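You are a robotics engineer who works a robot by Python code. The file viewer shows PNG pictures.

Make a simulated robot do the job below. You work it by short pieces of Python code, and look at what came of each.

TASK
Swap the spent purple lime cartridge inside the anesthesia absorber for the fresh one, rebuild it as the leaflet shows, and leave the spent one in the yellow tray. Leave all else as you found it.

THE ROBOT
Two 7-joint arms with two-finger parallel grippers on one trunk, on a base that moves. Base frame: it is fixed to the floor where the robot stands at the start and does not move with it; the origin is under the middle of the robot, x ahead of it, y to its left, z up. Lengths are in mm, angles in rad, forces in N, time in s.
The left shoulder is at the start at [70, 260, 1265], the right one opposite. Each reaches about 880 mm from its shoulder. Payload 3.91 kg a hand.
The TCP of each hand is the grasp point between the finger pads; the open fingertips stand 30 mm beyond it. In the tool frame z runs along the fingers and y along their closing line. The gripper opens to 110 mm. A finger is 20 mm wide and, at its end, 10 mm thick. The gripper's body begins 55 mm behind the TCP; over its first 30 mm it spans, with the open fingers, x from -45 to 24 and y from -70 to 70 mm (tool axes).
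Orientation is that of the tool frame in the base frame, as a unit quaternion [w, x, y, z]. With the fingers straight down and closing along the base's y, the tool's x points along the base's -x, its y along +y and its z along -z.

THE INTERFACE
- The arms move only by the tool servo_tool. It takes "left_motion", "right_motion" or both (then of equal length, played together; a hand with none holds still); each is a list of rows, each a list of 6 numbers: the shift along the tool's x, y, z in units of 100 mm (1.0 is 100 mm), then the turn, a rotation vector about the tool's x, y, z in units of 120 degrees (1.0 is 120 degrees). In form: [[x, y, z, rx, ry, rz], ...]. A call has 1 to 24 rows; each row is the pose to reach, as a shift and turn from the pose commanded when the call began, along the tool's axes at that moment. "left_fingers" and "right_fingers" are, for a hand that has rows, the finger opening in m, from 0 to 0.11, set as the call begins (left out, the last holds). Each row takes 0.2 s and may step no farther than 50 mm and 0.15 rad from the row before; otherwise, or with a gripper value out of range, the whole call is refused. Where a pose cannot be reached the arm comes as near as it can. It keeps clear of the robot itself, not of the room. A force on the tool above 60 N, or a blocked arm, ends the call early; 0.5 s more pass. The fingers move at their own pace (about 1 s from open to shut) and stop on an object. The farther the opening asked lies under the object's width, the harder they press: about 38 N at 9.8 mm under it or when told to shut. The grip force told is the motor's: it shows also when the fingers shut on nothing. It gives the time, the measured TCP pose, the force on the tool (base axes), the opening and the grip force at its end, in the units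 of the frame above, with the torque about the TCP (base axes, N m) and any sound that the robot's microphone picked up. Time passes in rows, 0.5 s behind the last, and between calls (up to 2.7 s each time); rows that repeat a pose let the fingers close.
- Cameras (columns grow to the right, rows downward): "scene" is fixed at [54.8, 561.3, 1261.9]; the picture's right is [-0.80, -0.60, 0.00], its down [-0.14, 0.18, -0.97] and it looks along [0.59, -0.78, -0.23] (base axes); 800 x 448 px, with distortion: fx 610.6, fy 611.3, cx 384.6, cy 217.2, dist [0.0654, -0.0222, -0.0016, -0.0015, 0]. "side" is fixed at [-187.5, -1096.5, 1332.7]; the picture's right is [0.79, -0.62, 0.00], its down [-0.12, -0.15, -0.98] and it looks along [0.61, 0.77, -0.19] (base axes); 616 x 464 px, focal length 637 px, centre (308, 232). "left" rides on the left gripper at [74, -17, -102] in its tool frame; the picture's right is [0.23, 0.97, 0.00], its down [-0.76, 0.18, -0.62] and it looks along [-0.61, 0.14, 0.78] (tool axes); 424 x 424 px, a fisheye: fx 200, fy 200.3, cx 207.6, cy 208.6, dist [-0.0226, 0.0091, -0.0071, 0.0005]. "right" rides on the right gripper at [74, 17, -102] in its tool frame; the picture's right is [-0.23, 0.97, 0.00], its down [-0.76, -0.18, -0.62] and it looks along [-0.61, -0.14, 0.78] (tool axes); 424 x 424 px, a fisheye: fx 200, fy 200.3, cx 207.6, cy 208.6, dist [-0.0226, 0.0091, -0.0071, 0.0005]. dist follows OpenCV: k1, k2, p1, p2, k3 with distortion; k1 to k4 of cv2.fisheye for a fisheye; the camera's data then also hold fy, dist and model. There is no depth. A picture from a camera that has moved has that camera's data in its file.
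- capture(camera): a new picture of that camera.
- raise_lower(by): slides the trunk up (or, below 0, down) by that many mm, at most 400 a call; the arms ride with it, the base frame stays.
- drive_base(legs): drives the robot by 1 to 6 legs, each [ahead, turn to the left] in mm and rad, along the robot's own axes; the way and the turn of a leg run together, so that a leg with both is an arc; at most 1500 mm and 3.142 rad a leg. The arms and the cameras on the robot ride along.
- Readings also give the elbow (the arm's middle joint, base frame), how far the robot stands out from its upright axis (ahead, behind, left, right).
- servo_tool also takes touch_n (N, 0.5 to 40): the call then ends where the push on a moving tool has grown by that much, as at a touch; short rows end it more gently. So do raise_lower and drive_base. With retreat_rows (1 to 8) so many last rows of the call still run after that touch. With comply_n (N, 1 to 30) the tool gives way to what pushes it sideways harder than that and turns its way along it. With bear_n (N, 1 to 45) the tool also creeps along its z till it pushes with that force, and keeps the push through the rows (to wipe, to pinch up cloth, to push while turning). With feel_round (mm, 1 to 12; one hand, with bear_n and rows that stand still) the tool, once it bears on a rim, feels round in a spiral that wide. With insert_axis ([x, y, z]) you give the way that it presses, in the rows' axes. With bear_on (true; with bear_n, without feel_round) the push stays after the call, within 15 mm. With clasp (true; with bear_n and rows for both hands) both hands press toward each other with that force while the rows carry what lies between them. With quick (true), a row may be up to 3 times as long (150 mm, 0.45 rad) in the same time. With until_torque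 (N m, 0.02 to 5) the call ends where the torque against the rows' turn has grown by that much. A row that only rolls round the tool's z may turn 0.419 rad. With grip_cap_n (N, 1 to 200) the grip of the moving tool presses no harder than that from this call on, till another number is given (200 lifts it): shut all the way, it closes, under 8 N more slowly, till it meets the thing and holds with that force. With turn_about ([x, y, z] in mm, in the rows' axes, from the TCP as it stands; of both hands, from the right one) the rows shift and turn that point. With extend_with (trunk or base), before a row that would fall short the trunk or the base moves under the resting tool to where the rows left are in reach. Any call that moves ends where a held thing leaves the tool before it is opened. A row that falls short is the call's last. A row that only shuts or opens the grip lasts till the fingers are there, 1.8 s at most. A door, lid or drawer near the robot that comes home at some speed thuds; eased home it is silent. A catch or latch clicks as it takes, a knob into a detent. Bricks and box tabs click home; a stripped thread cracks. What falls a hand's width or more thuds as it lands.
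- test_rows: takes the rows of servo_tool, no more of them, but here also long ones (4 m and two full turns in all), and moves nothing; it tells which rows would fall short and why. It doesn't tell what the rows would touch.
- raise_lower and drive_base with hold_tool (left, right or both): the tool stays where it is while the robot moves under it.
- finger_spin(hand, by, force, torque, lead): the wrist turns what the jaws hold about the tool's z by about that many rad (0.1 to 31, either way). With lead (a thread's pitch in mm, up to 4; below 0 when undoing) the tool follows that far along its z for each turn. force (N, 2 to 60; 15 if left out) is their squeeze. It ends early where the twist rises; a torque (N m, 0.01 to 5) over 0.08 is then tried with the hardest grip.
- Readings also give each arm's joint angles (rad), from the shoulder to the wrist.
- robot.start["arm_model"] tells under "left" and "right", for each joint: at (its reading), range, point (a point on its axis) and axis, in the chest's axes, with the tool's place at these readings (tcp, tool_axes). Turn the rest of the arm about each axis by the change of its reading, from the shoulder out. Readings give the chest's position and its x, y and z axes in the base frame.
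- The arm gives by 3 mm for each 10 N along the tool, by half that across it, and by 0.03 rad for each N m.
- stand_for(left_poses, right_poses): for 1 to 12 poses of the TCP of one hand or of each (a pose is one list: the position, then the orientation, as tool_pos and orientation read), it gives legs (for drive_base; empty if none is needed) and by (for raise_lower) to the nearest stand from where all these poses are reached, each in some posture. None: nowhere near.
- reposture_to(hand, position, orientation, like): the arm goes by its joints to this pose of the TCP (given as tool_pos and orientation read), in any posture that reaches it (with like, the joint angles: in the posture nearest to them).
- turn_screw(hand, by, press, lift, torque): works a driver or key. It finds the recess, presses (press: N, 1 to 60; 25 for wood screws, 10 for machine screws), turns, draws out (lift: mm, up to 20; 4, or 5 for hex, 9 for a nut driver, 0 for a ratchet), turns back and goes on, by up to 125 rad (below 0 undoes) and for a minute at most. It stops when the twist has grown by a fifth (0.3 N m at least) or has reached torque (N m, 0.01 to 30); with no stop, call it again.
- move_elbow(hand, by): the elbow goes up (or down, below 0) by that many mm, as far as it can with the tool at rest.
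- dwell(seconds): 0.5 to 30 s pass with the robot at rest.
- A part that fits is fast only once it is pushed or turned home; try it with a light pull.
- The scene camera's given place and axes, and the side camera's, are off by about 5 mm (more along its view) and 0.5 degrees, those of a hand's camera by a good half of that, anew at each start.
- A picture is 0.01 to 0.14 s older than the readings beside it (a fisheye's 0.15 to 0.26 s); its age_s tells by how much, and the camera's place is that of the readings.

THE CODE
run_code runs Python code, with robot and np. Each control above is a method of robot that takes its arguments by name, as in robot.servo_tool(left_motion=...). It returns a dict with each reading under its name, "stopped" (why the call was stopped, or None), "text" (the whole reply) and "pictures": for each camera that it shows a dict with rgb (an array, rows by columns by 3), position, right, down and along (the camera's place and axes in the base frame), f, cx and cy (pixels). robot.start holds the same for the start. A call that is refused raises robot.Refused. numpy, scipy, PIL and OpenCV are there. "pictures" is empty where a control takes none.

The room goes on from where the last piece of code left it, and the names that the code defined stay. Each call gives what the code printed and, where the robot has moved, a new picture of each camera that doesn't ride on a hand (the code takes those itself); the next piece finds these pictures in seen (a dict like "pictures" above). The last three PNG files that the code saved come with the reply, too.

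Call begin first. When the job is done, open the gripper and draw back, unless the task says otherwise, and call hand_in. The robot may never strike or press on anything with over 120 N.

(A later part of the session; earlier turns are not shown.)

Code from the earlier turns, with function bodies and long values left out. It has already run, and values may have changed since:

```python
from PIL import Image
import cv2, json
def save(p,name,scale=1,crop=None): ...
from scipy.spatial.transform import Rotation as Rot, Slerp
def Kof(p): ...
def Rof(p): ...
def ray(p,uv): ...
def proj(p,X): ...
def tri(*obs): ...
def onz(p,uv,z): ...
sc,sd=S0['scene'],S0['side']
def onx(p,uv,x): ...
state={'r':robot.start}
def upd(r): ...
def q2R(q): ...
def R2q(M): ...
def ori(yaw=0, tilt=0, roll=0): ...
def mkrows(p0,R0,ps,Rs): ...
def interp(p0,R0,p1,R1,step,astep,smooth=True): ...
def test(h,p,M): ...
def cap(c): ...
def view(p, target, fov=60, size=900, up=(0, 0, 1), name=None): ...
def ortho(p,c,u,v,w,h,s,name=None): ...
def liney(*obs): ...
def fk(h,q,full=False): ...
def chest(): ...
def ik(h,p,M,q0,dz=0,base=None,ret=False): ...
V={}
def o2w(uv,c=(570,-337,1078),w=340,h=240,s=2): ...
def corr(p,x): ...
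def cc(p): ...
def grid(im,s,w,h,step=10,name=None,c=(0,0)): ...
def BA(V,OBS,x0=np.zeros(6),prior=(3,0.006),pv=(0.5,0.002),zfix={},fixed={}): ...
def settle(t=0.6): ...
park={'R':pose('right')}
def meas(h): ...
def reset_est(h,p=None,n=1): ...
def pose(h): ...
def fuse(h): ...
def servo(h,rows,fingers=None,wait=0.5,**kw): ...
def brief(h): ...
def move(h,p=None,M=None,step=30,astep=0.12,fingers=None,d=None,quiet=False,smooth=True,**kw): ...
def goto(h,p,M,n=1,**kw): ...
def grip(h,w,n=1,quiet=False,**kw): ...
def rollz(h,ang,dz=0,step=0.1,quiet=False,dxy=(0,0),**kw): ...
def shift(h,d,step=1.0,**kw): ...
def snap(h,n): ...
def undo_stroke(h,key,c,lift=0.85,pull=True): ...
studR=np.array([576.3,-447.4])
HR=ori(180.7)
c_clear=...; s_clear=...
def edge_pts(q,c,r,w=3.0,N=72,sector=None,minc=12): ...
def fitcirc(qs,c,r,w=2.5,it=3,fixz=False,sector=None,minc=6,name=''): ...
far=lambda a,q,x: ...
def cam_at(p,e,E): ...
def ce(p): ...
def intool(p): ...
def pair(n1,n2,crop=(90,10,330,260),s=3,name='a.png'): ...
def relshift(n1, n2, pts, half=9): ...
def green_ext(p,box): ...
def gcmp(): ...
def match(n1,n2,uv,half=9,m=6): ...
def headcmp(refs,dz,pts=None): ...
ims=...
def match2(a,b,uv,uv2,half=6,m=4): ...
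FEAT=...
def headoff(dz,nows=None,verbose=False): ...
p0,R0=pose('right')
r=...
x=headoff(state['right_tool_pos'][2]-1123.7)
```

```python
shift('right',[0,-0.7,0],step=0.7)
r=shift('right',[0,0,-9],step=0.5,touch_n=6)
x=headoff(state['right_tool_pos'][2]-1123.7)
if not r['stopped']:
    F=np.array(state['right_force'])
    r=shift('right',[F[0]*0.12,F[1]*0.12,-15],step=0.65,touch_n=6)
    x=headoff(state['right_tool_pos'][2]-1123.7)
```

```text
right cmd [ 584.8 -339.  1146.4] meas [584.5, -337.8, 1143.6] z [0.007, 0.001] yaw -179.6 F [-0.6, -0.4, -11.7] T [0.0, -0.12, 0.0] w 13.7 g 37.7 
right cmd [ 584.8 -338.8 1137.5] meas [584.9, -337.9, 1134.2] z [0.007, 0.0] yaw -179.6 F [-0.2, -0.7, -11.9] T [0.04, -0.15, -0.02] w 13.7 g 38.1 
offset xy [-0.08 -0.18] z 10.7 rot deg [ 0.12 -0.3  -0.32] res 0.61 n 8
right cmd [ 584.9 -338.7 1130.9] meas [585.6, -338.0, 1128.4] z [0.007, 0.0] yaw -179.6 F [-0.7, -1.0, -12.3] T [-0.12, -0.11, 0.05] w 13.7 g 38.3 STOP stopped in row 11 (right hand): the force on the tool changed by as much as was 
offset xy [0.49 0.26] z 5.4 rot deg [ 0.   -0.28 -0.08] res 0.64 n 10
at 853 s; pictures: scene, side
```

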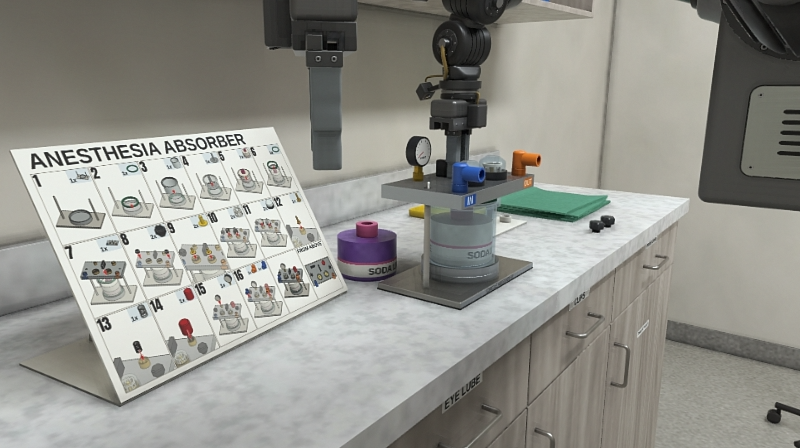

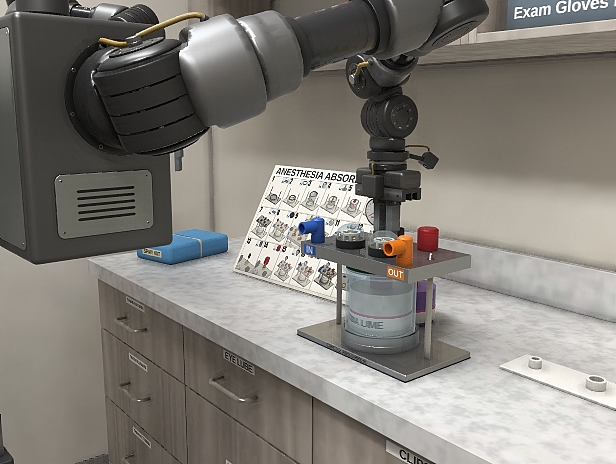

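```python
for i in range(4):
    r=shift('right',[0,0,-1],step=0.5)
    if state['right_force'][2]>-5: break
x=headoff(state['right_tool_pos'][2]-1123.7)
save(cap('side'),'a.png',5,(280,190,490,330))
```

```text
right cmd [ 585.  -338.8 1130.3] meas [585.7, -339.4, 1127.5] z [0.007, 0.0] yaw -179.6 F [0.3, -1.2, -11.3] T [-0.04, -0.11, 0.09] w 13.7 g 38.2 
right cmd [ 585.1 -338.8 1129.9] meas [585.7, -339.4, 1127.5] z [0.007, 0.0] yaw -179.6 F [1.5, -2.3, -13.0] T [-0.02, -0.16, 0.05] w 13.7 g 38.3 
right cmd [ 585.  -338.8 1128.9] meas [584.3, -338.6, 1125.5] z [0.007, 0.0] yaw -179.6 F [1.3, -0.1, -12.2] T [0.0, -0.13, 0.02] w 13.7 g 38.4 
right cmd [ 585.  -338.8 1128. ] meas [585.0, -338.5, 1124.6] z [0.007, 0.0] yaw -179.6 F [-0.8, 0.1, -12.5] T [0.02, -0.12, -0.01] w 13.7 g 38.0 
offset xy [-0.21  0.21] z 0.5 rot deg [ 0.11 -0.16 -0.15] res 0.69 n 10
at 859 s; pictures: scene, side, a.png
```

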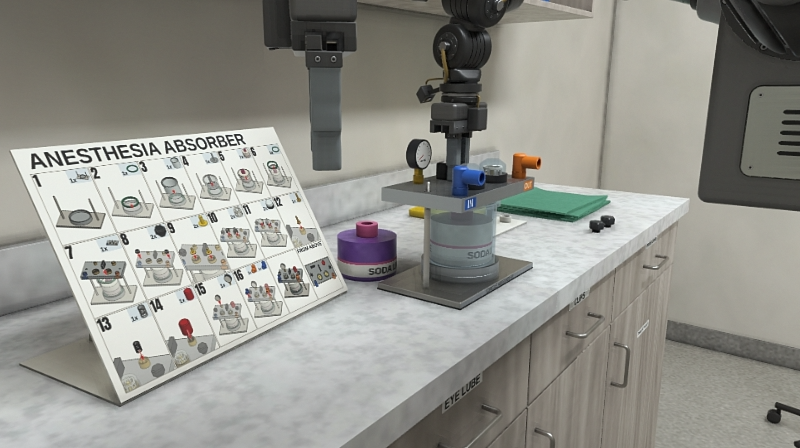

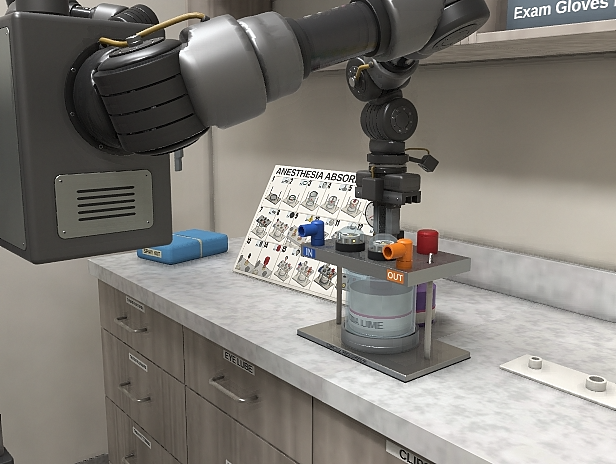

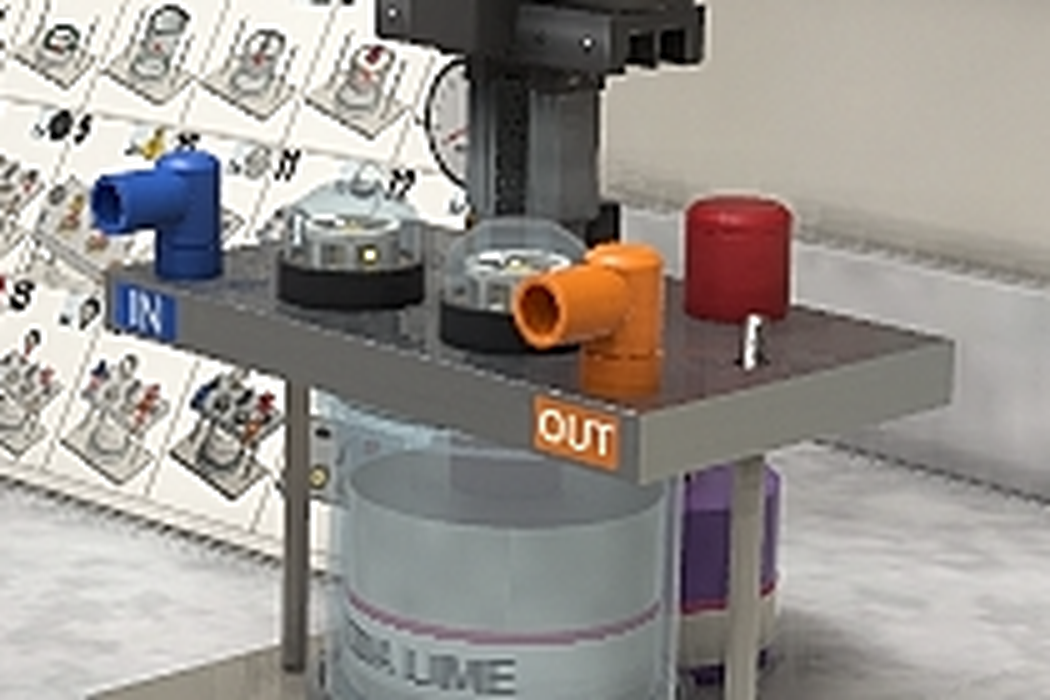

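```python
for i in range(8):
    r=shift('right',[0,0,-1],step=0.5)
    if state['right_force'][2]>1.5: break
grip('right',0.030,n=5)
reset_est('right',np.r_[pose('right')[0][:2],state['right_tool_pos'][2]],2)
r=shift('right',[0,0,45],step=3,touch_n=5)
goto('right',[584,-339,1215],HR,n=0,step=15)
x=headoff(0,verbose=True)
goto('right',[520,-440,1215],ori(180.7))
p=snap('right','h14'); a=ortho(ce(p),[*studR,1091],[0,-1,0],[1,0,0],60,60,8)
a0=ortho(ce(V['h1']),[*studR,1091],[0,-1,0],[1,0,0],60,60,8)
for im in (a,a0): cv2.drawMarker(im,(240,240),(255,0,0),cv2.MARKER_CROSS,20)
Image.fromarray(np.hstack([a0,a])).save('a.png')
```

```text
right cmd [ 585.  -338.7 1127.2] meas [585.1, -338.4, 1124.7] z [0.007, -0.0] yaw -179.6 F [0.8, -2.3, -12.0] T [-0.07, -0.11, 0.02] w 13.7 g 38.2 
right cmd [ 585.  -338.7 1126.3] meas [584.9, -339.2, 1123.5] z [0.007, -0.0] yaw -179.6 F [-0.4, -0.7, -11.9] T [0.03, -0.08, 0.0] w 13.7 g 38.0 
right cmd [ 585.  -338.8 1125.3] meas [585.1, -339.3, 1123.1] z [0.006, 0.0] yaw -179.6 F [1.2, 1.3, -7.7] T [-0.01, 0.13, 0.01] w 13.7 g 38.8 
right cmd [ 585.  -338.9 1124.4] meas [585.1, -339.3, 1123.0] z [0.006, 0.001] yaw -179.6 F [1.2, 1.9, -5.3] T [-0.06, 0.2, -0.02] w 13.7 g 38.8 
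right cmd [ 585.  -338.9 1123.5] meas [585.1, -339.2, 1123.0] z [0.006, 0.001] yaw -179.6 F [1.3, -2.2, -4.7] T [0.02, 0.17, 0.03] w 13.7 g 38.2 
right cmd [ 584.9 -338.9 1122.7] meas [585.0, -339.2, 1123.0] z [0.006, 0.001] yaw -179.7 F [3.0, -2.6, -2.5] T [-0.04, 0.19, 0.04] w 13.7 g 38.5 
right cmd [ 584.8 -338.9 1121.8] meas [584.9, -339.1, 1123.0] z [0.006, 0.002] yaw -179.7 F [5.1, -1.4, 0.3] T [-0.1, 0.2, 0.06] w 13.7 g 37.7 
right cmd [ 584.8 -338.9 1121. ] meas [584.9, -339.1, 1123.0] z [0.006, 0.003] yaw -179.7 F [2.7, -2.3, 1.5] T [-0.27, 0.17, -0.05] w 13.7 g 38.4 
right cmd [ 584.8 -338.9 1121. ] meas [585.8, -338.3, 1121.5] z [0.006, 0.003] yaw -179.7 F [-0.3, 0.0, -0.1] T [-0.01, -0.01, 0.01] w 29.9 g 0.0 
right cmd [ 585.  -338.8 1164.6] meas [585.6, -338.7, 1160.8] z [0.008, 0.004] yaw -179.5 F [0.0, -0.1, 0.1] T [0.02, 0.03, 0.0] w 29.9 g 0.1 
right cmd [ 583.8 -339.1 1213.8] meas [583.4, -339.3, 1210.3] z [-0.0, 0.001] yaw -179.3 F [-0.3, -0.4, 0.2] T [-0.02, 0.02, 0.01] w 29.9 g 0.1 
   side [309. 253.] [ 0.12 -0.12] 1.0
   side [396. 276.] [-0.12 -0.12] 0.99
   side [390. 252.] [-0.12 -0.12] 0.99
   side [305. 231.] [ 0.12 -0.25] 0.99
   side [428. 238.] [-0.25  0.  ] 0.96
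   scene [470. 203.] [-0.38 -0.12] 0.96
   scene [527. 186.] [-0.12  0.  ] 0.98
   scene [535. 163.] [-0.25 -0.12] 1.0
   scene [479. 178.] [-0.5  0. ] 0.99
   scene [422. 155.] [-0.5  0. ] 0.97
offset xy [0.32 0.42] z -0.0 rot deg [ 0.01  0.1  -0.08] res 0.2 n 10
right cmd [ 520.1 -440.  1214.6] meas [520.6, -439.8, 1212.9] z [-0.0, 0.0] yaw -179.3 F [0.7, 0.7, 0.3] T [0.03, 0.03, 0.0] w 29.9 g 0.1
at 881 s; pictures: scene, side, a.png
```

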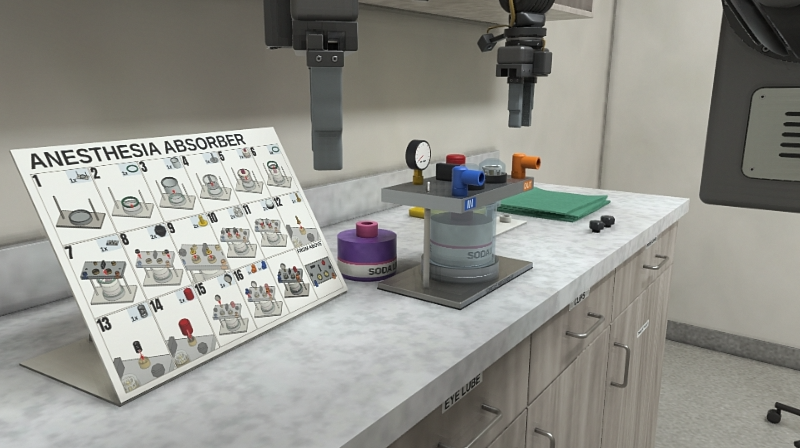

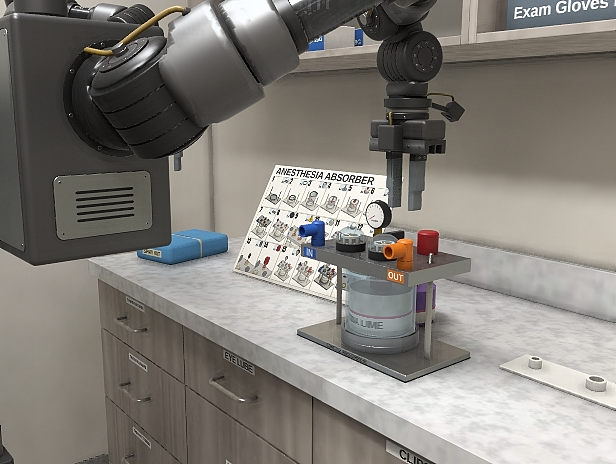

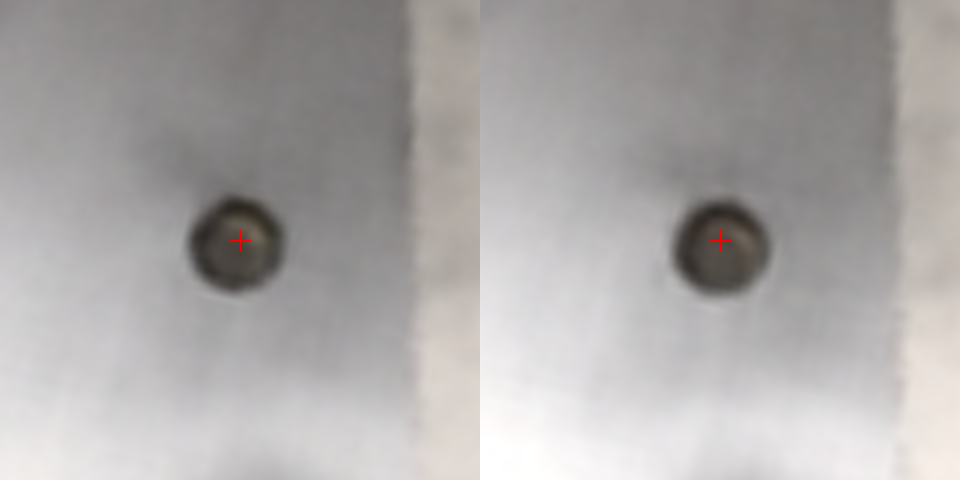

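```python
def nut_pick(key,ref):
    p0,R0=park[key]; M=ori(120.2)
    goto('right',[p0[0]+10,p0[1]+20,1150],M,n=0,fingers=0.044)
    goto('right',[p0[0],p0[1],1040],M)
    goto('right',[p0[0],p0[1],V[ref]['est'][0][2] if 'est' in V[ref] else 998.3],M,step=10)
    p=snap('right','np'); q=ce(p); X=np.array([p0[0],p0[1],943.3]); uv=proj(q,X)[0]
    im=ortho(q,X,[0,-1,0],[1,0,0],60,60,8); cv2.drawMarker(im,(240,240),(255,0,0),cv2.MARKER_CROSS,20); cv2.circle(im,(240,240),120,(0,255,0),1)
    d,s_=match2(V[ref],p,uv,uv,half=20,m=5); e=X-onz(q,uv+d,X[2]); print('vs release picture: px',d,s_,'tool off by',e)
    r=move('right',[p0[0]-e[0]*0.7,p0[1]-e[1]*0.7,956],M,step=3,touch_n=3)
    assert not r['stopped']
    grip('right',0.0,n=7,grip_cap_n=25)
    shift('right',[0,0,25],step=3)
    p=snap('right','nh'+key)
    a=np.array(Image.fromarray(p['rgb']).crop((170,140,250,220)).resize((480,480),Image.LANCZOS))
    Image.fromarray(np.hstack([im,a])).save('a.png')
    uv=proj(intool(p),[0,0,-16])[0]; print('in hand vs first grip',match2(V['n3'],p,uv,uv,half=16,m=4),match2(V['n4'],p,uv,uv,half=16,m=4))
nut_pick('R','n5')
goto('right',[510,-700,1190],ori(180),n=0)
goto('right',[560,-470,1185],ori(300.7),n=0)
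goto('right',[*studR,1175],ori(300.7))
goto('right',[*studR,1150],ori(300.7),step=5)
save(cap('side'),'b.png',10,(400,210,470,280)); save(cap('scene'),'c.png',10,(460,120,530,190))
```

```text
right cmd [ 508.6 -803.6 1150.2] meas [509.3, -803.6, 1150.8] z [0.0, -0.001] yaw 120.2 F [-0.3, -0.1, 0.6] T [-0.01, 0.0, 0.04] w 44.1 g 0.0 
right cmd [ 498.4 -823.4 1040.2] meas [498.8, -823.0, 1041.0] z [0.0, -0.001] yaw 120.2 F [0.4, -0.2, 0.1] T [0.02, -0.01, -0.02] w 44.1 g 0.1 
right cmd [ 498.3 -823.7  998. ] meas [498.3, -824.3, 996.9] z [0.0, -0.001] yaw 120.2 F [0.6, -1.0, 0.5] T [0.02, 0.0, 0.0] w 44.1 g 0.1 
vs release picture: px [ 1.38 -0.12] 0.9979739785194397 tool off by [1.12 0.47 0.  ]
right cmd [ 497.6 -824.   956. ] meas [498.1, -824.6, 955.7] z [-0.001, -0.0] yaw 120.2 F [0.4, -0.5, 0.2] T [-0.02, 0.0, 0.02] w 44.1 g 0.1 
right cmd [ 497.6 -824.   956. ] meas [496.8, -824.1, 955.8] z [-0.001, -0.0] yaw 120.2 F [0.8, -0.4, 1.0] T [0.01, -0.01, -0.01] w 31.0 g 21.8 
right cmd [ 497.6 -824.2  981. ] meas [497.5, -824.8, 981.0] z [-0.002, -0.0] yaw 120.2 F [0.1, 0.5, -0.7] T [0.0, -0.03, 0.03] w 31.0 g 21.9 
in hand vs first grip (array([ 1.38, -0.75]), 0.8411664962768555) (array([0.  , 0.12]), 0.9882263541221619)
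right cmd [ 510.1 -700.2 1190. ] meas [510.3, -700.9, 1189.9] z [0.0, -0.0] yaw 180.0 F [0.1, 0.5, -0.4] T [-0.01, 0.0, 0.0] w 31.0 g 22.7 
right cmd [ 559.6 -469.8 1185.3] meas [558.5, -469.2, 1186.3] z [-0.001, 0.001] yaw -59.3 F [-0.7, -0.5, -0.3] T [0.04, -0.02, -0.01] w 31.0 g 22.3 
right cmd [ 576.5 -447.4 1175.1] meas [577.3, -447.2, 1175.5] z [0.0, -0.0] yaw -59.3 F [0.0, 0.4, 0.0] T [0.03, -0.02, 0.04] w 31.0 g 22.8 
right cmd [ 576.2 -447.5 1149.9] meas [575.3, -448.4, 1149.5] z [0.0, -0.0] yaw -59.3 F [-0.1, -0.2, -0.7] T [-0.03, 0.0, -0.01] w 31.0 g 22.4
at 913 s; pictures: scene, side, a.png, b.png, c.png
```

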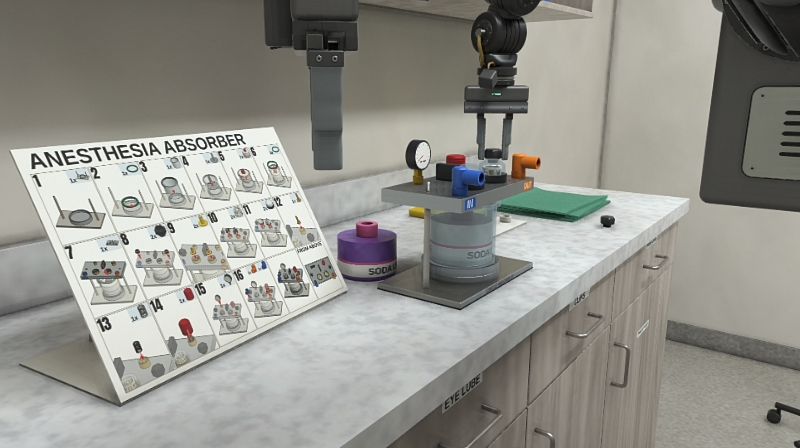

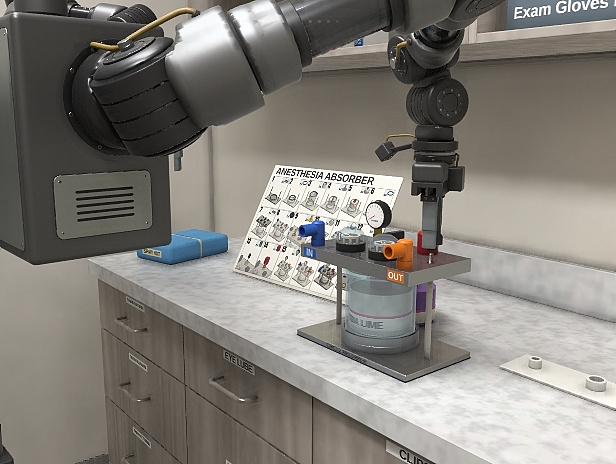

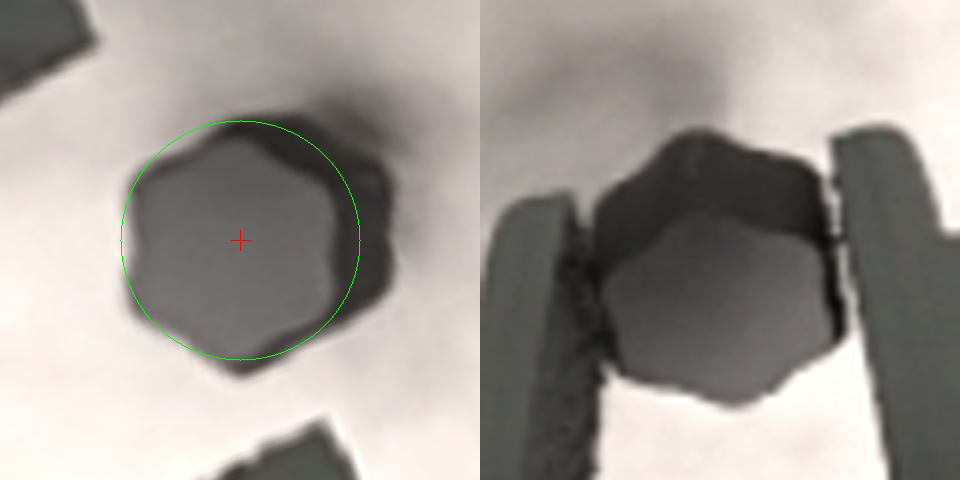

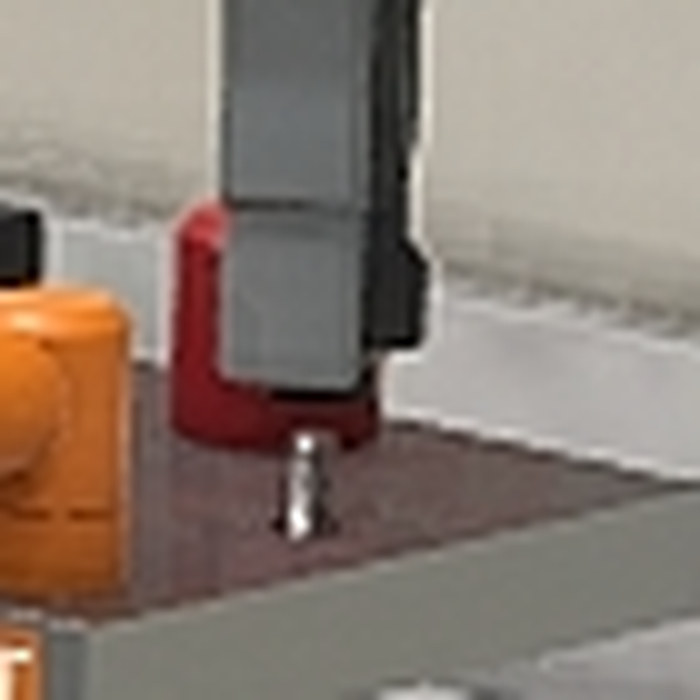

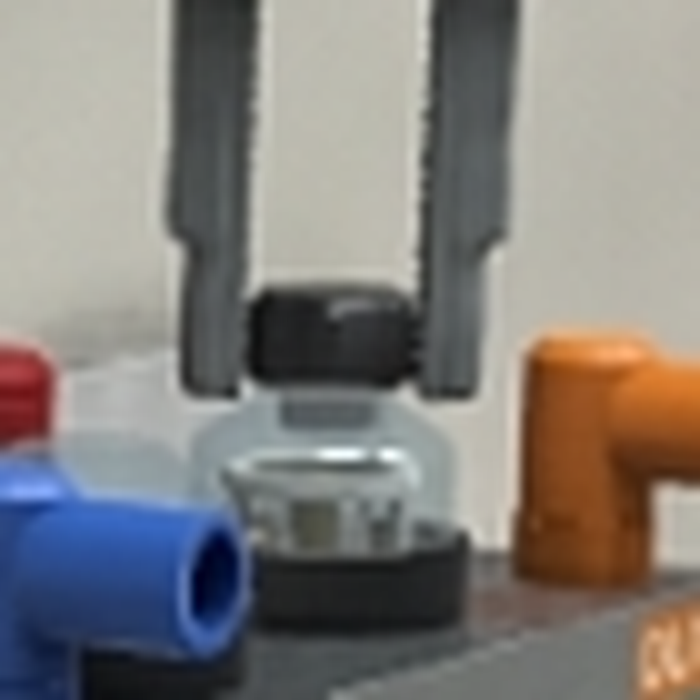

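```python
shift('right',[-0.5,0.6,-4],step=1)
r=shift('right',[0,0,-17],step=0.7,touch_n=3)
save(cap('side'),'b.png',10,(400,210,470,280))
```

```text
right cmd [ 575.6 -447.1 1145.8] meas [575.4, -448.2, 1145.1] z [0.001, -0.0] yaw -59.3 F [0.2, 1.0, 0.0] T [-0.03, 0.02, 0.03] w 31.0 g 22.1 
right cmd [ 575.6 -447.1 1142.7] meas [575.8, -446.8, 1142.7] z [0.001, -0.001] yaw -59.3 F [0.1, 0.4, 0.8] T [0.0, -0.02, 0.0] w 31.0 g 22.5 STOP stopped in row 10 (right hand): the force on the tool changed by as much as was
at 918 s; pictures: scene, side, b.png
```

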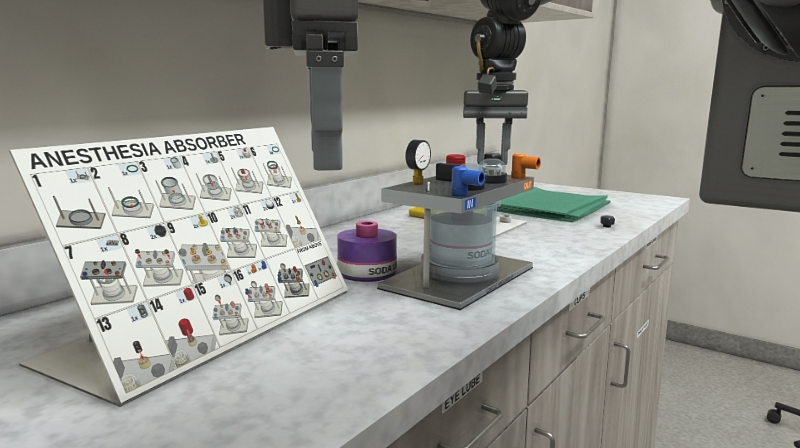

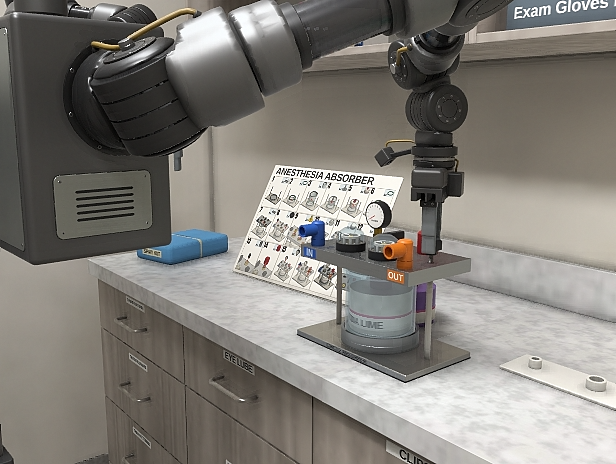

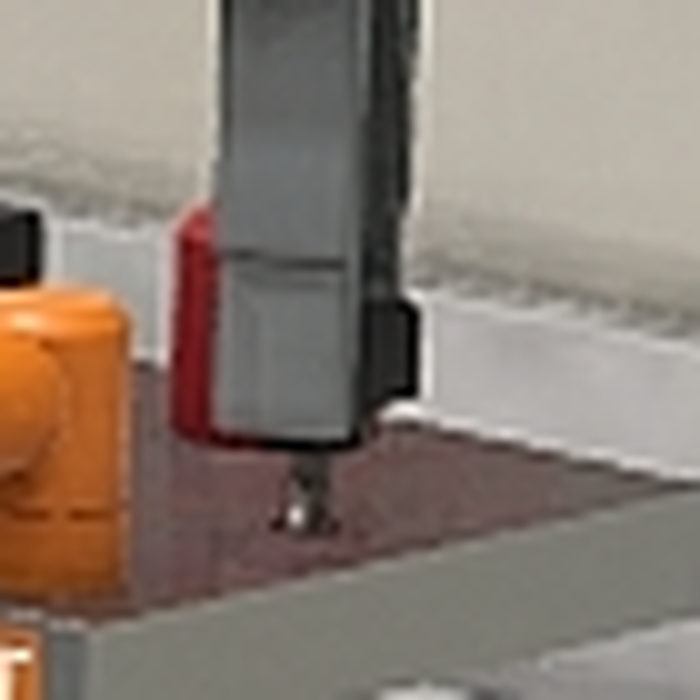

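```python
r=servo('right',[[0]*6]*3,bear_n=6,feel_round=3); brief('right'); print(r['text'])
save(cap('side'),'b.png',10,(400,210,470,280))
```

```text
right cmd [ 575.8 -446.3 1132.4] meas [575.8, -446.3, 1132.4] z [0.002, -0.004] yaw -59.3 F [-2.1, 1.4, -0.2] T [0.06, -0.04, -0.04] w 31.0 g 22.7 STOP stopped in row 3 (right hand): it sank and bears again, or is held from two side
   >> the right tool went since the first touch: [0.8, 0.5, -8.9]
t: 920.5
left_tool_pos: [398.9, 191.3, 1228.5]
left_orientation: [0.001, -0.38, 0.925, 0.001]
left_force: [0.0, 0.2, 0.0]
left_mean force: [-0.08, 0.22, 0.02]
left_ft_torque: [0.0, 0.0, -0.02]
left_gripper_width: 109.8
left_grasp_force: 0.0
left_joint angles: [2.525, 0.934, -2.283, 2.293, -1.314, 0.456, -2.761]
left_elbow: [231.1, 360.0, 1526.2]
right_tool_pos: [575.8, -446.3, 1132.4]
right_orientation: [0.002, 0.495, 0.869, -0.001]
right_force: [-1.7, 1.6, -0.6]
right_mean force: [0.78, 0.35, 3.05]
right_ft_torque: [0.06, -0.03, -0.01]
right_gripper_width: 31.0
right_grasp_force: 22.0
right_joint angles: [2.053, 0.557, -2.196, 1.805, -1.133, 0.309, -2.435]
right_elbow: [426.7, -620.5, 1481.6]
right joints allow a turn about the tool's z of: [5.411, -0.524]
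the right tool went since the first touch: [0.8, 0.5, -8.9]
trunk travel left (down, up): [-852.0, 88.0]
robot x, y, heading: [30.4, -200.8, 0.047]
stands out: [592.0, 284.0, 629.0, 518.0]
chest position: [31.0, -198.7, 1341.3]
chest axes: [[0.9987, 0.0507, 0.0001], [-0.0507, 0.9987, -0.0004], [-0.0002, 0.0004, 1.0]]
stopped in row 3 (right hand): it sank and bears again, or is held from two sides; the commanded pose is now the measured one
at 921 s; pictures: scene, side, b.png
```

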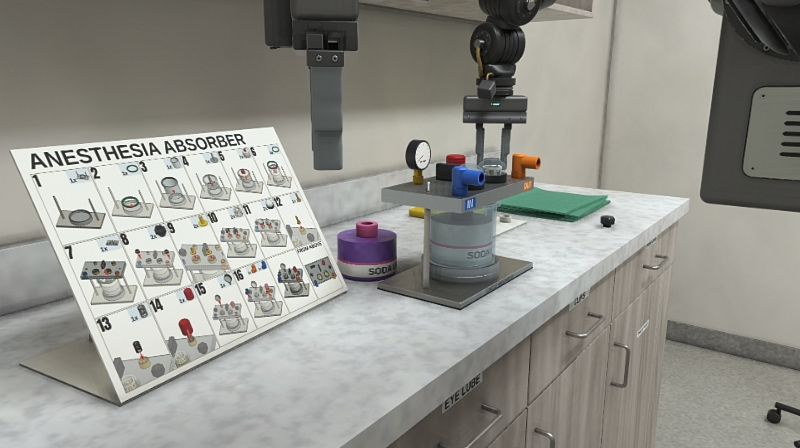

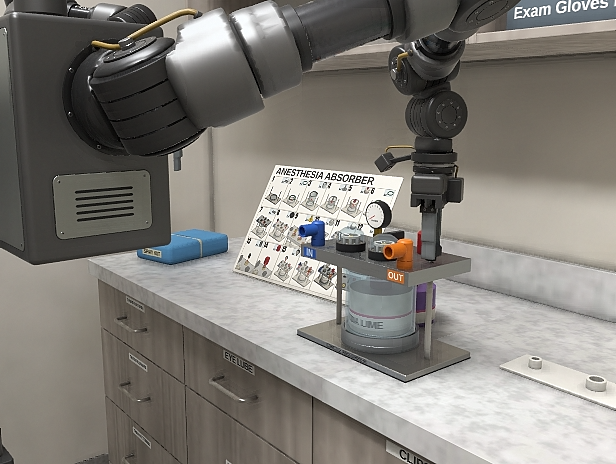

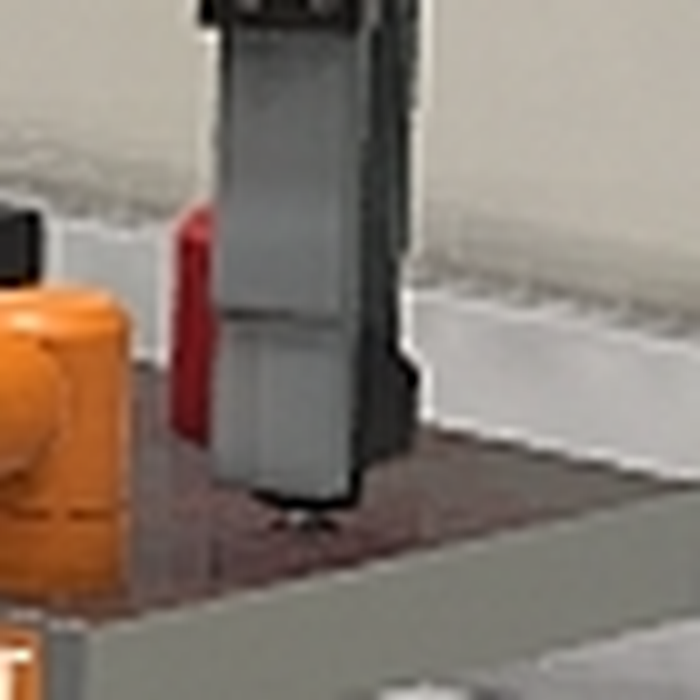

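```python
reset_est('right',[576.0,-446.8,1132.6],2)
shift('right',[0,0,-1.2],step=0.6)
r=rollz('right',np.radians(240),dz=1.0,step=0.2,until_torque=0.25)
on={'R':240}
r=shift('right',[0,0,4],step=0.5,touch_n=6)
```

```text
right cmd [ 576.  -446.6 1131.5] meas [575.8, -446.2, 1132.4] z [0.002, -0.004] yaw -59.3 F [-1.3, -0.7, 2.2] T [0.06, -0.01, 0.0] w 31.0 g 22.4 
right cmd [ 576.1 -446.7 1130.7] meas [576.2, -447.3, 1132.2] z [0.002, -0.005] yaw 60.6 F [-1.9, -1.7, 3.1] T [-0.02, 0.02, -0.01] w 31.0 g 22.4 
right cmd [ 576.1 -446.7 1132.5] meas [576.2, -447.2, 1132.2] z [0.001, -0.005] yaw 60.7 F [0.1, -2.6, -1.7] T [-0.03, 0.02, -0.01] w 31.0 g 23.1 STOP stopped in row 8 (right hand): the force on the tool changed by as much as was a
at 930 s; pictures: scene, side
```

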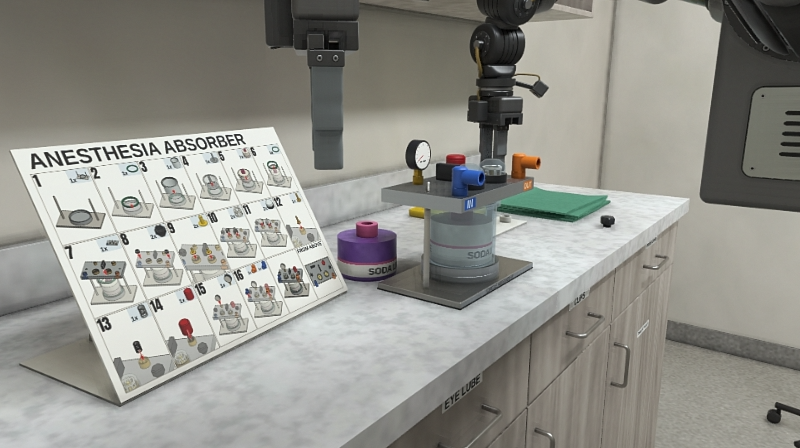

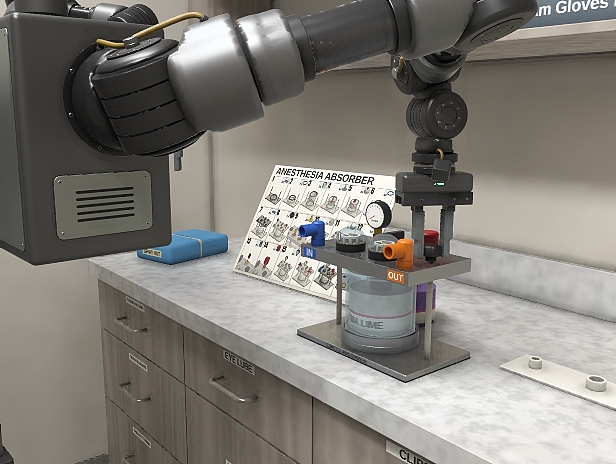

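```python
def yawof(h):
    M=pose(h)[1]; return np.degrees(np.arctan2(-M[0,1],M[1,1]))%360
def do_stroke(h,key,c,down=0.85,lim=0.2,ang=240,step=0.2):
    grip(h,0.042,n=4,quiet=True)
    rollz(h,-np.radians(ang),step=0.3,dxy=np.array(c[:2])-pose(h)[0][:2],quiet=True)
    grip(h,0.0,n=6,grip_cap_n=28,quiet=True); y0=yawof(h)
    r=rollz(h,np.radians(ang),dz=down,step=step,until_torque=lim); on[key]+=(y0-yawof(h))%360
    print('---',on); return r
for i in range(4):
    r=do_stroke('right','R',studR)
    if r['stopped']: break
p=snap('right','t1'); save(p,'a.png',4,(110,80,330,280)); save(cap('side'),'b.png',10,(400,210,470,280))
```

```text
right cmd [ 576.2 -447.4 1131.7] meas [576.5, -447.7, 1131.7] z [0.002, -0.004] yaw 60.6 F [-0.4, -4.9, 3.1] T [-0.01, 0.03, 0.05] w 31.2 g 23.2 
--- {'R': np.float64(480.0662573006218)}
right cmd [ 576.4 -447.4 1130.6] meas [576.9, -446.3, 1130.4] z [0.002, -0.003] yaw 60.6 F [-1.4, 0.8, 0.2] T [-0.01, 0.0, -0.05] w 31.4 g 22.6 
--- {'R': np.float64(720.0406709992952)}
right cmd [ 576.4 -447.4 1129.5] meas [576.4, -447.8, 1128.5] z [0.002, -0.003] yaw 60.5 F [-3.8, 1.5, -0.2] T [0.02, -0.09, 0.01] w 31.3 g 22.3 
--- {'R': np.float64(960.0818943790721)}
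right cmd [ 576.5 -447.5 1128.4] meas [577.5, -448.1, 1127.6] z [0.003, -0.002] yaw 60.6 F [2.0, 1.1, 1.1] T [0.02, 0.0, 0.01] w 31.2 g 22.8 
--- {'R': np.float64(1200.0659043037656)}
at 986 s; pictures: scene, side, a.png, b.png
```

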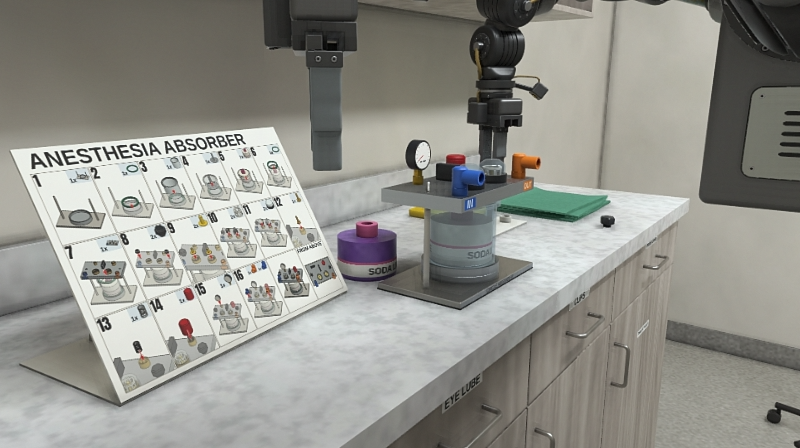

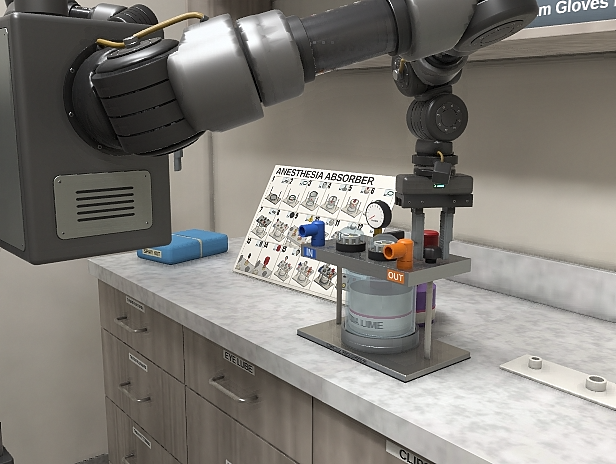

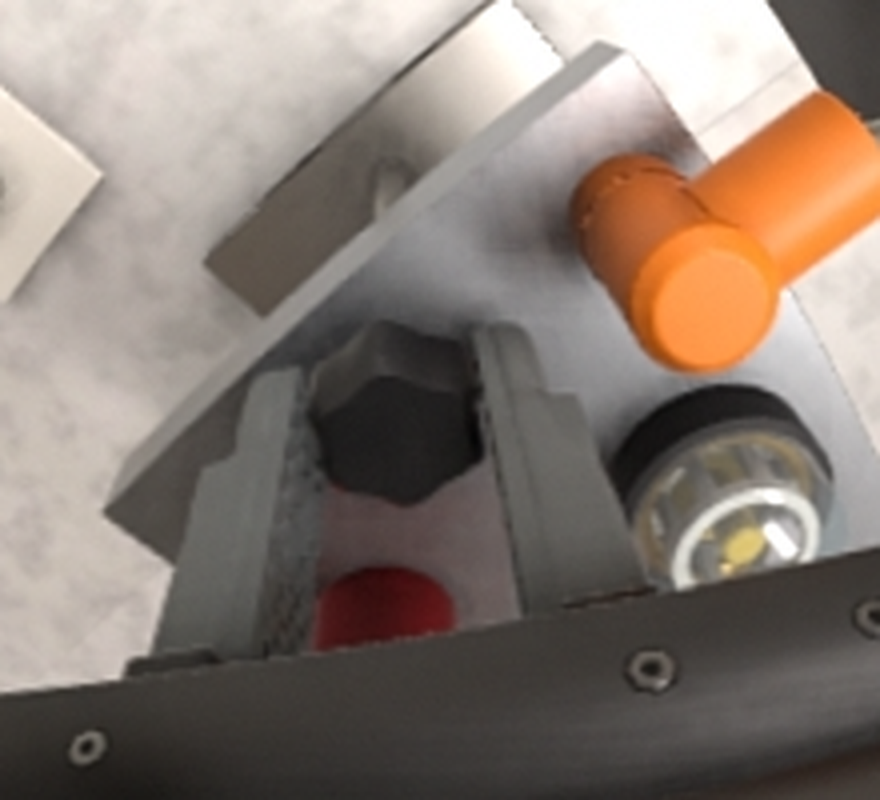

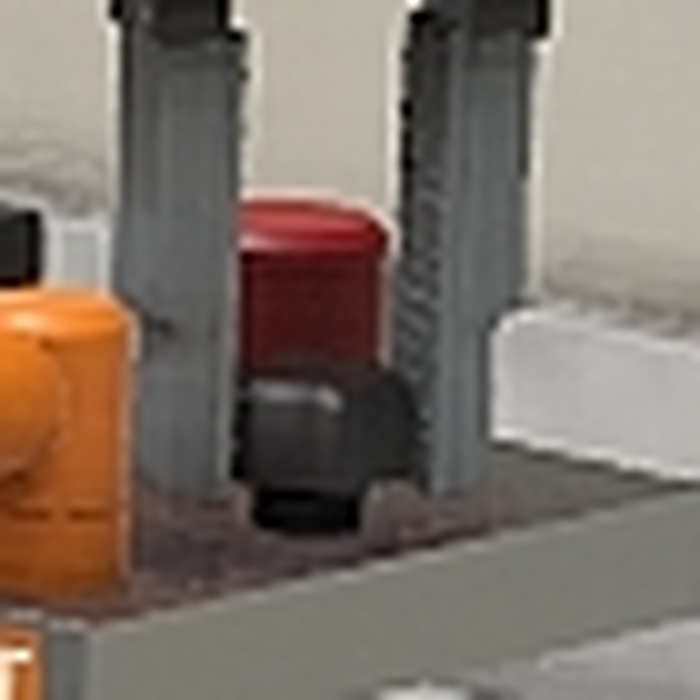

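```python
def meanT(h,n=5):
    return np.mean([robot.dwell(seconds=0.5)[h+'_ft_torque'] for i in range(n)],0)
def snug(h,key,c,lim=0.2,strokes=2,inc=30):
    for s in range(strokes):
        grip(h,0.042,n=4,quiet=True)
        rollz(h,-np.radians(300.7-yawof(h)),step=0.3,dxy=np.array(c[:2])-pose(h)[0][:2],quiet=True)
        grip(h,0.0,n=6,grip_cap_n=35,quiet=True)
        for i in range(int(240/inc)):
            y0=yawof(h); r=rollz(h,np.radians(inc),dz=0.1*inc/30,step=0.06,until_torque=lim,quiet=True); on[key]+=(y0-yawof(h)+90)%360-90
            T=meanT(h,2); print(round(on[key]),'Tz %.3f'%T[2],'F',state[h+'_force'],'z',state[h+'_tool_pos'][2],'w',state[h+'_gripper_width'],'g',state[h+'_grasp_force'])
            if r['stopped'] or T[2]>lim: return r
r=snug('right','R',studR)
p=snap('right','t1'); save(p,'a.png',4,(110,80,330,280))
```

```text
1230 Tz 0.020 F [1.7, 0.8, 3.8] z 1128.0 w 30.9 g 38.4
1260 Tz 0.015 F [-1.6, -0.8, 0.3] z 1127.9 w 30.9 g 37.9
1290 Tz 0.015 F [-0.2, -1.8, 3.3] z 1127.8 w 30.9 g 37.8
1320 Tz 0.005 F [-0.1, -0.5, 0.4] z 1127.7 w 30.9 g 38.2
1350 Tz 0.015 F [0.4, 0.2, 0.5] z 1127.6 w 30.9 g 37.4
1380 Tz 0.015 F [1.9, -2.6, 1.4] z 1127.6 w 30.9 g 37.6
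1410 Tz 0.015 F [1.1, -0.3, 3.9] z 1127.5 w 30.9 g 37.6
1440 Tz 0.030 F [-0.3, -0.5, 0.8] z 1127.4 w 30.9 g 37.4
1470 Tz 0.025 F [-0.5, 0.8, 0.5] z 1125.9 w 30.9 g 37.9
1500 Tz 0.025 F [-2.1, 0.1, -0.2] z 1125.8 w 30.9 g 37.7
1530 Tz 0.015 F [-1.6, -0.7, -0.6] z 1125.7 w 30.9 g 38.0
1560 Tz 0.025 F [-3.8, 0.6, -0.2] z 1125.6 w 30.9 g 38.2
1590 Tz 0.045 F [1.8, 1.9, 1.0] z 1125.5 w 30.9 g 38.1
1620 Tz 0.035 F [-2.1, 2.2, 0.6] z 1126.8 w 30.9 g 38.2
1650 Tz 0.020 F [-1.3, -0.5, 0.0] z 1126.7 w 30.9 g 37.7
1680 Tz 0.020 F [-0.3, 0.3, 1.0] z 1126.6 w 30.9 g 37.0
at 1061 s; pictures: scene, side, a.png
```

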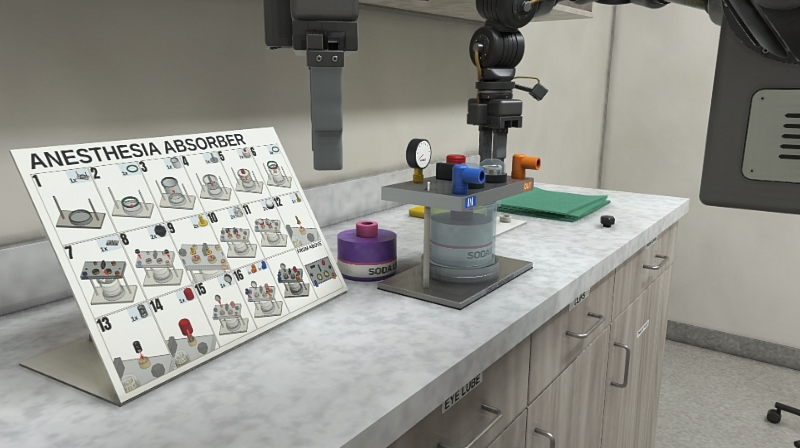

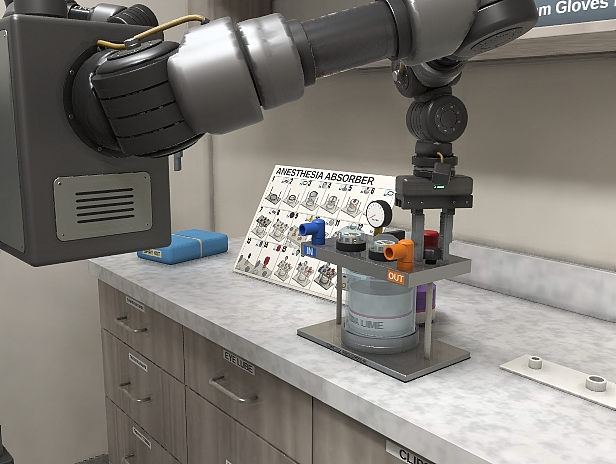

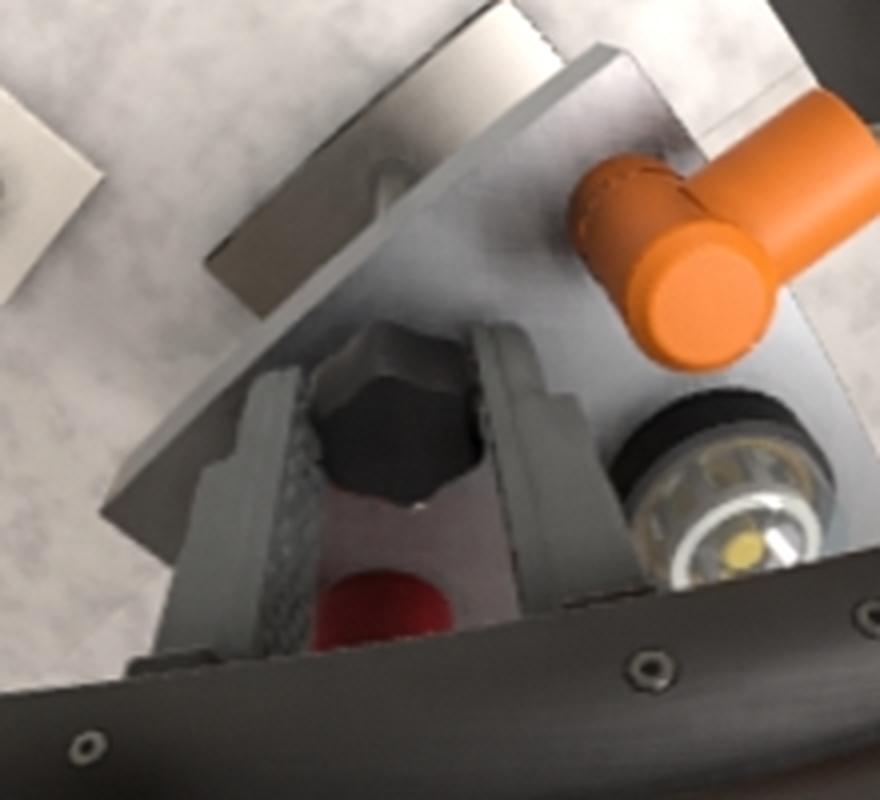

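```python
def headoff(dz=0,nows=None,verbose=False):
    A=[];b=[]
    for nm,ref in (('side',sd),('scene',sc)):
        now=cap(nm) if nows is None else nows[nm]
        for X,uv in FEAT[nm]:
            X=np.array(X,float); X2=X+[0,0,dz]; uv=np.array(uv,float); uv2=uv+(proj(ref,X2)-proj(ref,X))[0]
            d,s_=match2(ref,now,uv,uv2,half=7)
            J=np.array([(proj(ref,X2+e)-proj(ref,X2))[0] for e in np.eye(3)]).T
            rr=X-np.array([575,-339,1081]); Jr=np.array([J@np.cross(e,rr) for e in np.eye(3)]).T
            if verbose: print('  ',nm,uv,d,round(s_,2))
            if s_>0.88: A.append(np.c_[J,Jr]); b.append(d)
    A=np.vstack(A+[np.c_[np.zeros((3,3)),np.diag([2,10,5])]]); b=np.concatenate(b+[np.zeros(3)]); x=np.linalg.lstsq(A,b,rcond=None)[0]
    print('offset xy',x[:2],'z %.2f'%(x[2]+dz),'rot deg',np.degrees(x[3:]),'z at left/right stud %.2f %.2f'%(x[2]+108*x[3],x[2]-108*x[3]),'res',np.abs(A@x-b).max().round(2),'n',(len(b)-3)//2); return x
x=headoff(verbose=True)
```

```text
side [309. 253.] [ 0.5  -1.25] 0.96
   side [396. 276.] [0.25 0.62] 0.97
   side [390. 252.] [0.62 0.75] 0.99
   side [305. 231.] [ 0.5 -1.5] 0.98
   side [428. 238.] [ 2.62 -0.12] 0.85
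   scene [470. 203.] [-0.12 -2.  ] 0.94
   scene [527. 186.] [-0.25  0.38] 0.99
   scene [535. 163.] [-0.25  0.5 ] 1.0
   scene [479. 178.] [-0.12 -1.75] 0.97
   scene [422. 155.] [ 0.   -1.38] 0.99
offset xy [ 0.66 -0.21] z 0.94 rot deg [ 0.93 -0.09 -0.02] z at left/right stud 2.70 -0.82 res 0.27 n 9
at 1061 s; pictures: none, as the robot has not moved
```

```python
r=rollz('right',-np.radians(180),dz=-0.6,step=0.15); on['R']-=180; x=headoff()
r=rollz('right',-np.radians(60),dz=-0.2,step=0.15); on['R']-=60; x=headoff()
print(on)
```

```text
right cmd [ 576.  -447.8 1126.7] meas [575.6, -448.4, 1127.2] z [0.002, -0.002] yaw -119.3 F [0.4, -1.8, 0.1] T [0.21, 0.17, 0.04] w 30.9 g 38.4 
offset xy [0.21 0.32] z 0.26 rot deg [ 0.25 -0.02 -0.2 ] z at left/right stud 0.73 -0.21 res 0.12 n 9
right cmd [ 576.  -447.9 1126.9] meas [576.3, -448.0, 1127.2] z [0.002, -0.002] yaw -59.3 F [0.8, 0.7, -1.0] T [0.0, -0.02, 0.03] w 30.9 g 37.9 
offset xy [0.13 0.43] z 0.14 rot deg [ 0.1  -0.03 -0.23] z at left/right stud 0.32 -0.05 res 0.13 n 9
{'R': np.float64(1439.8914685365582)}
at 1069 s; pictures: scene, side
```

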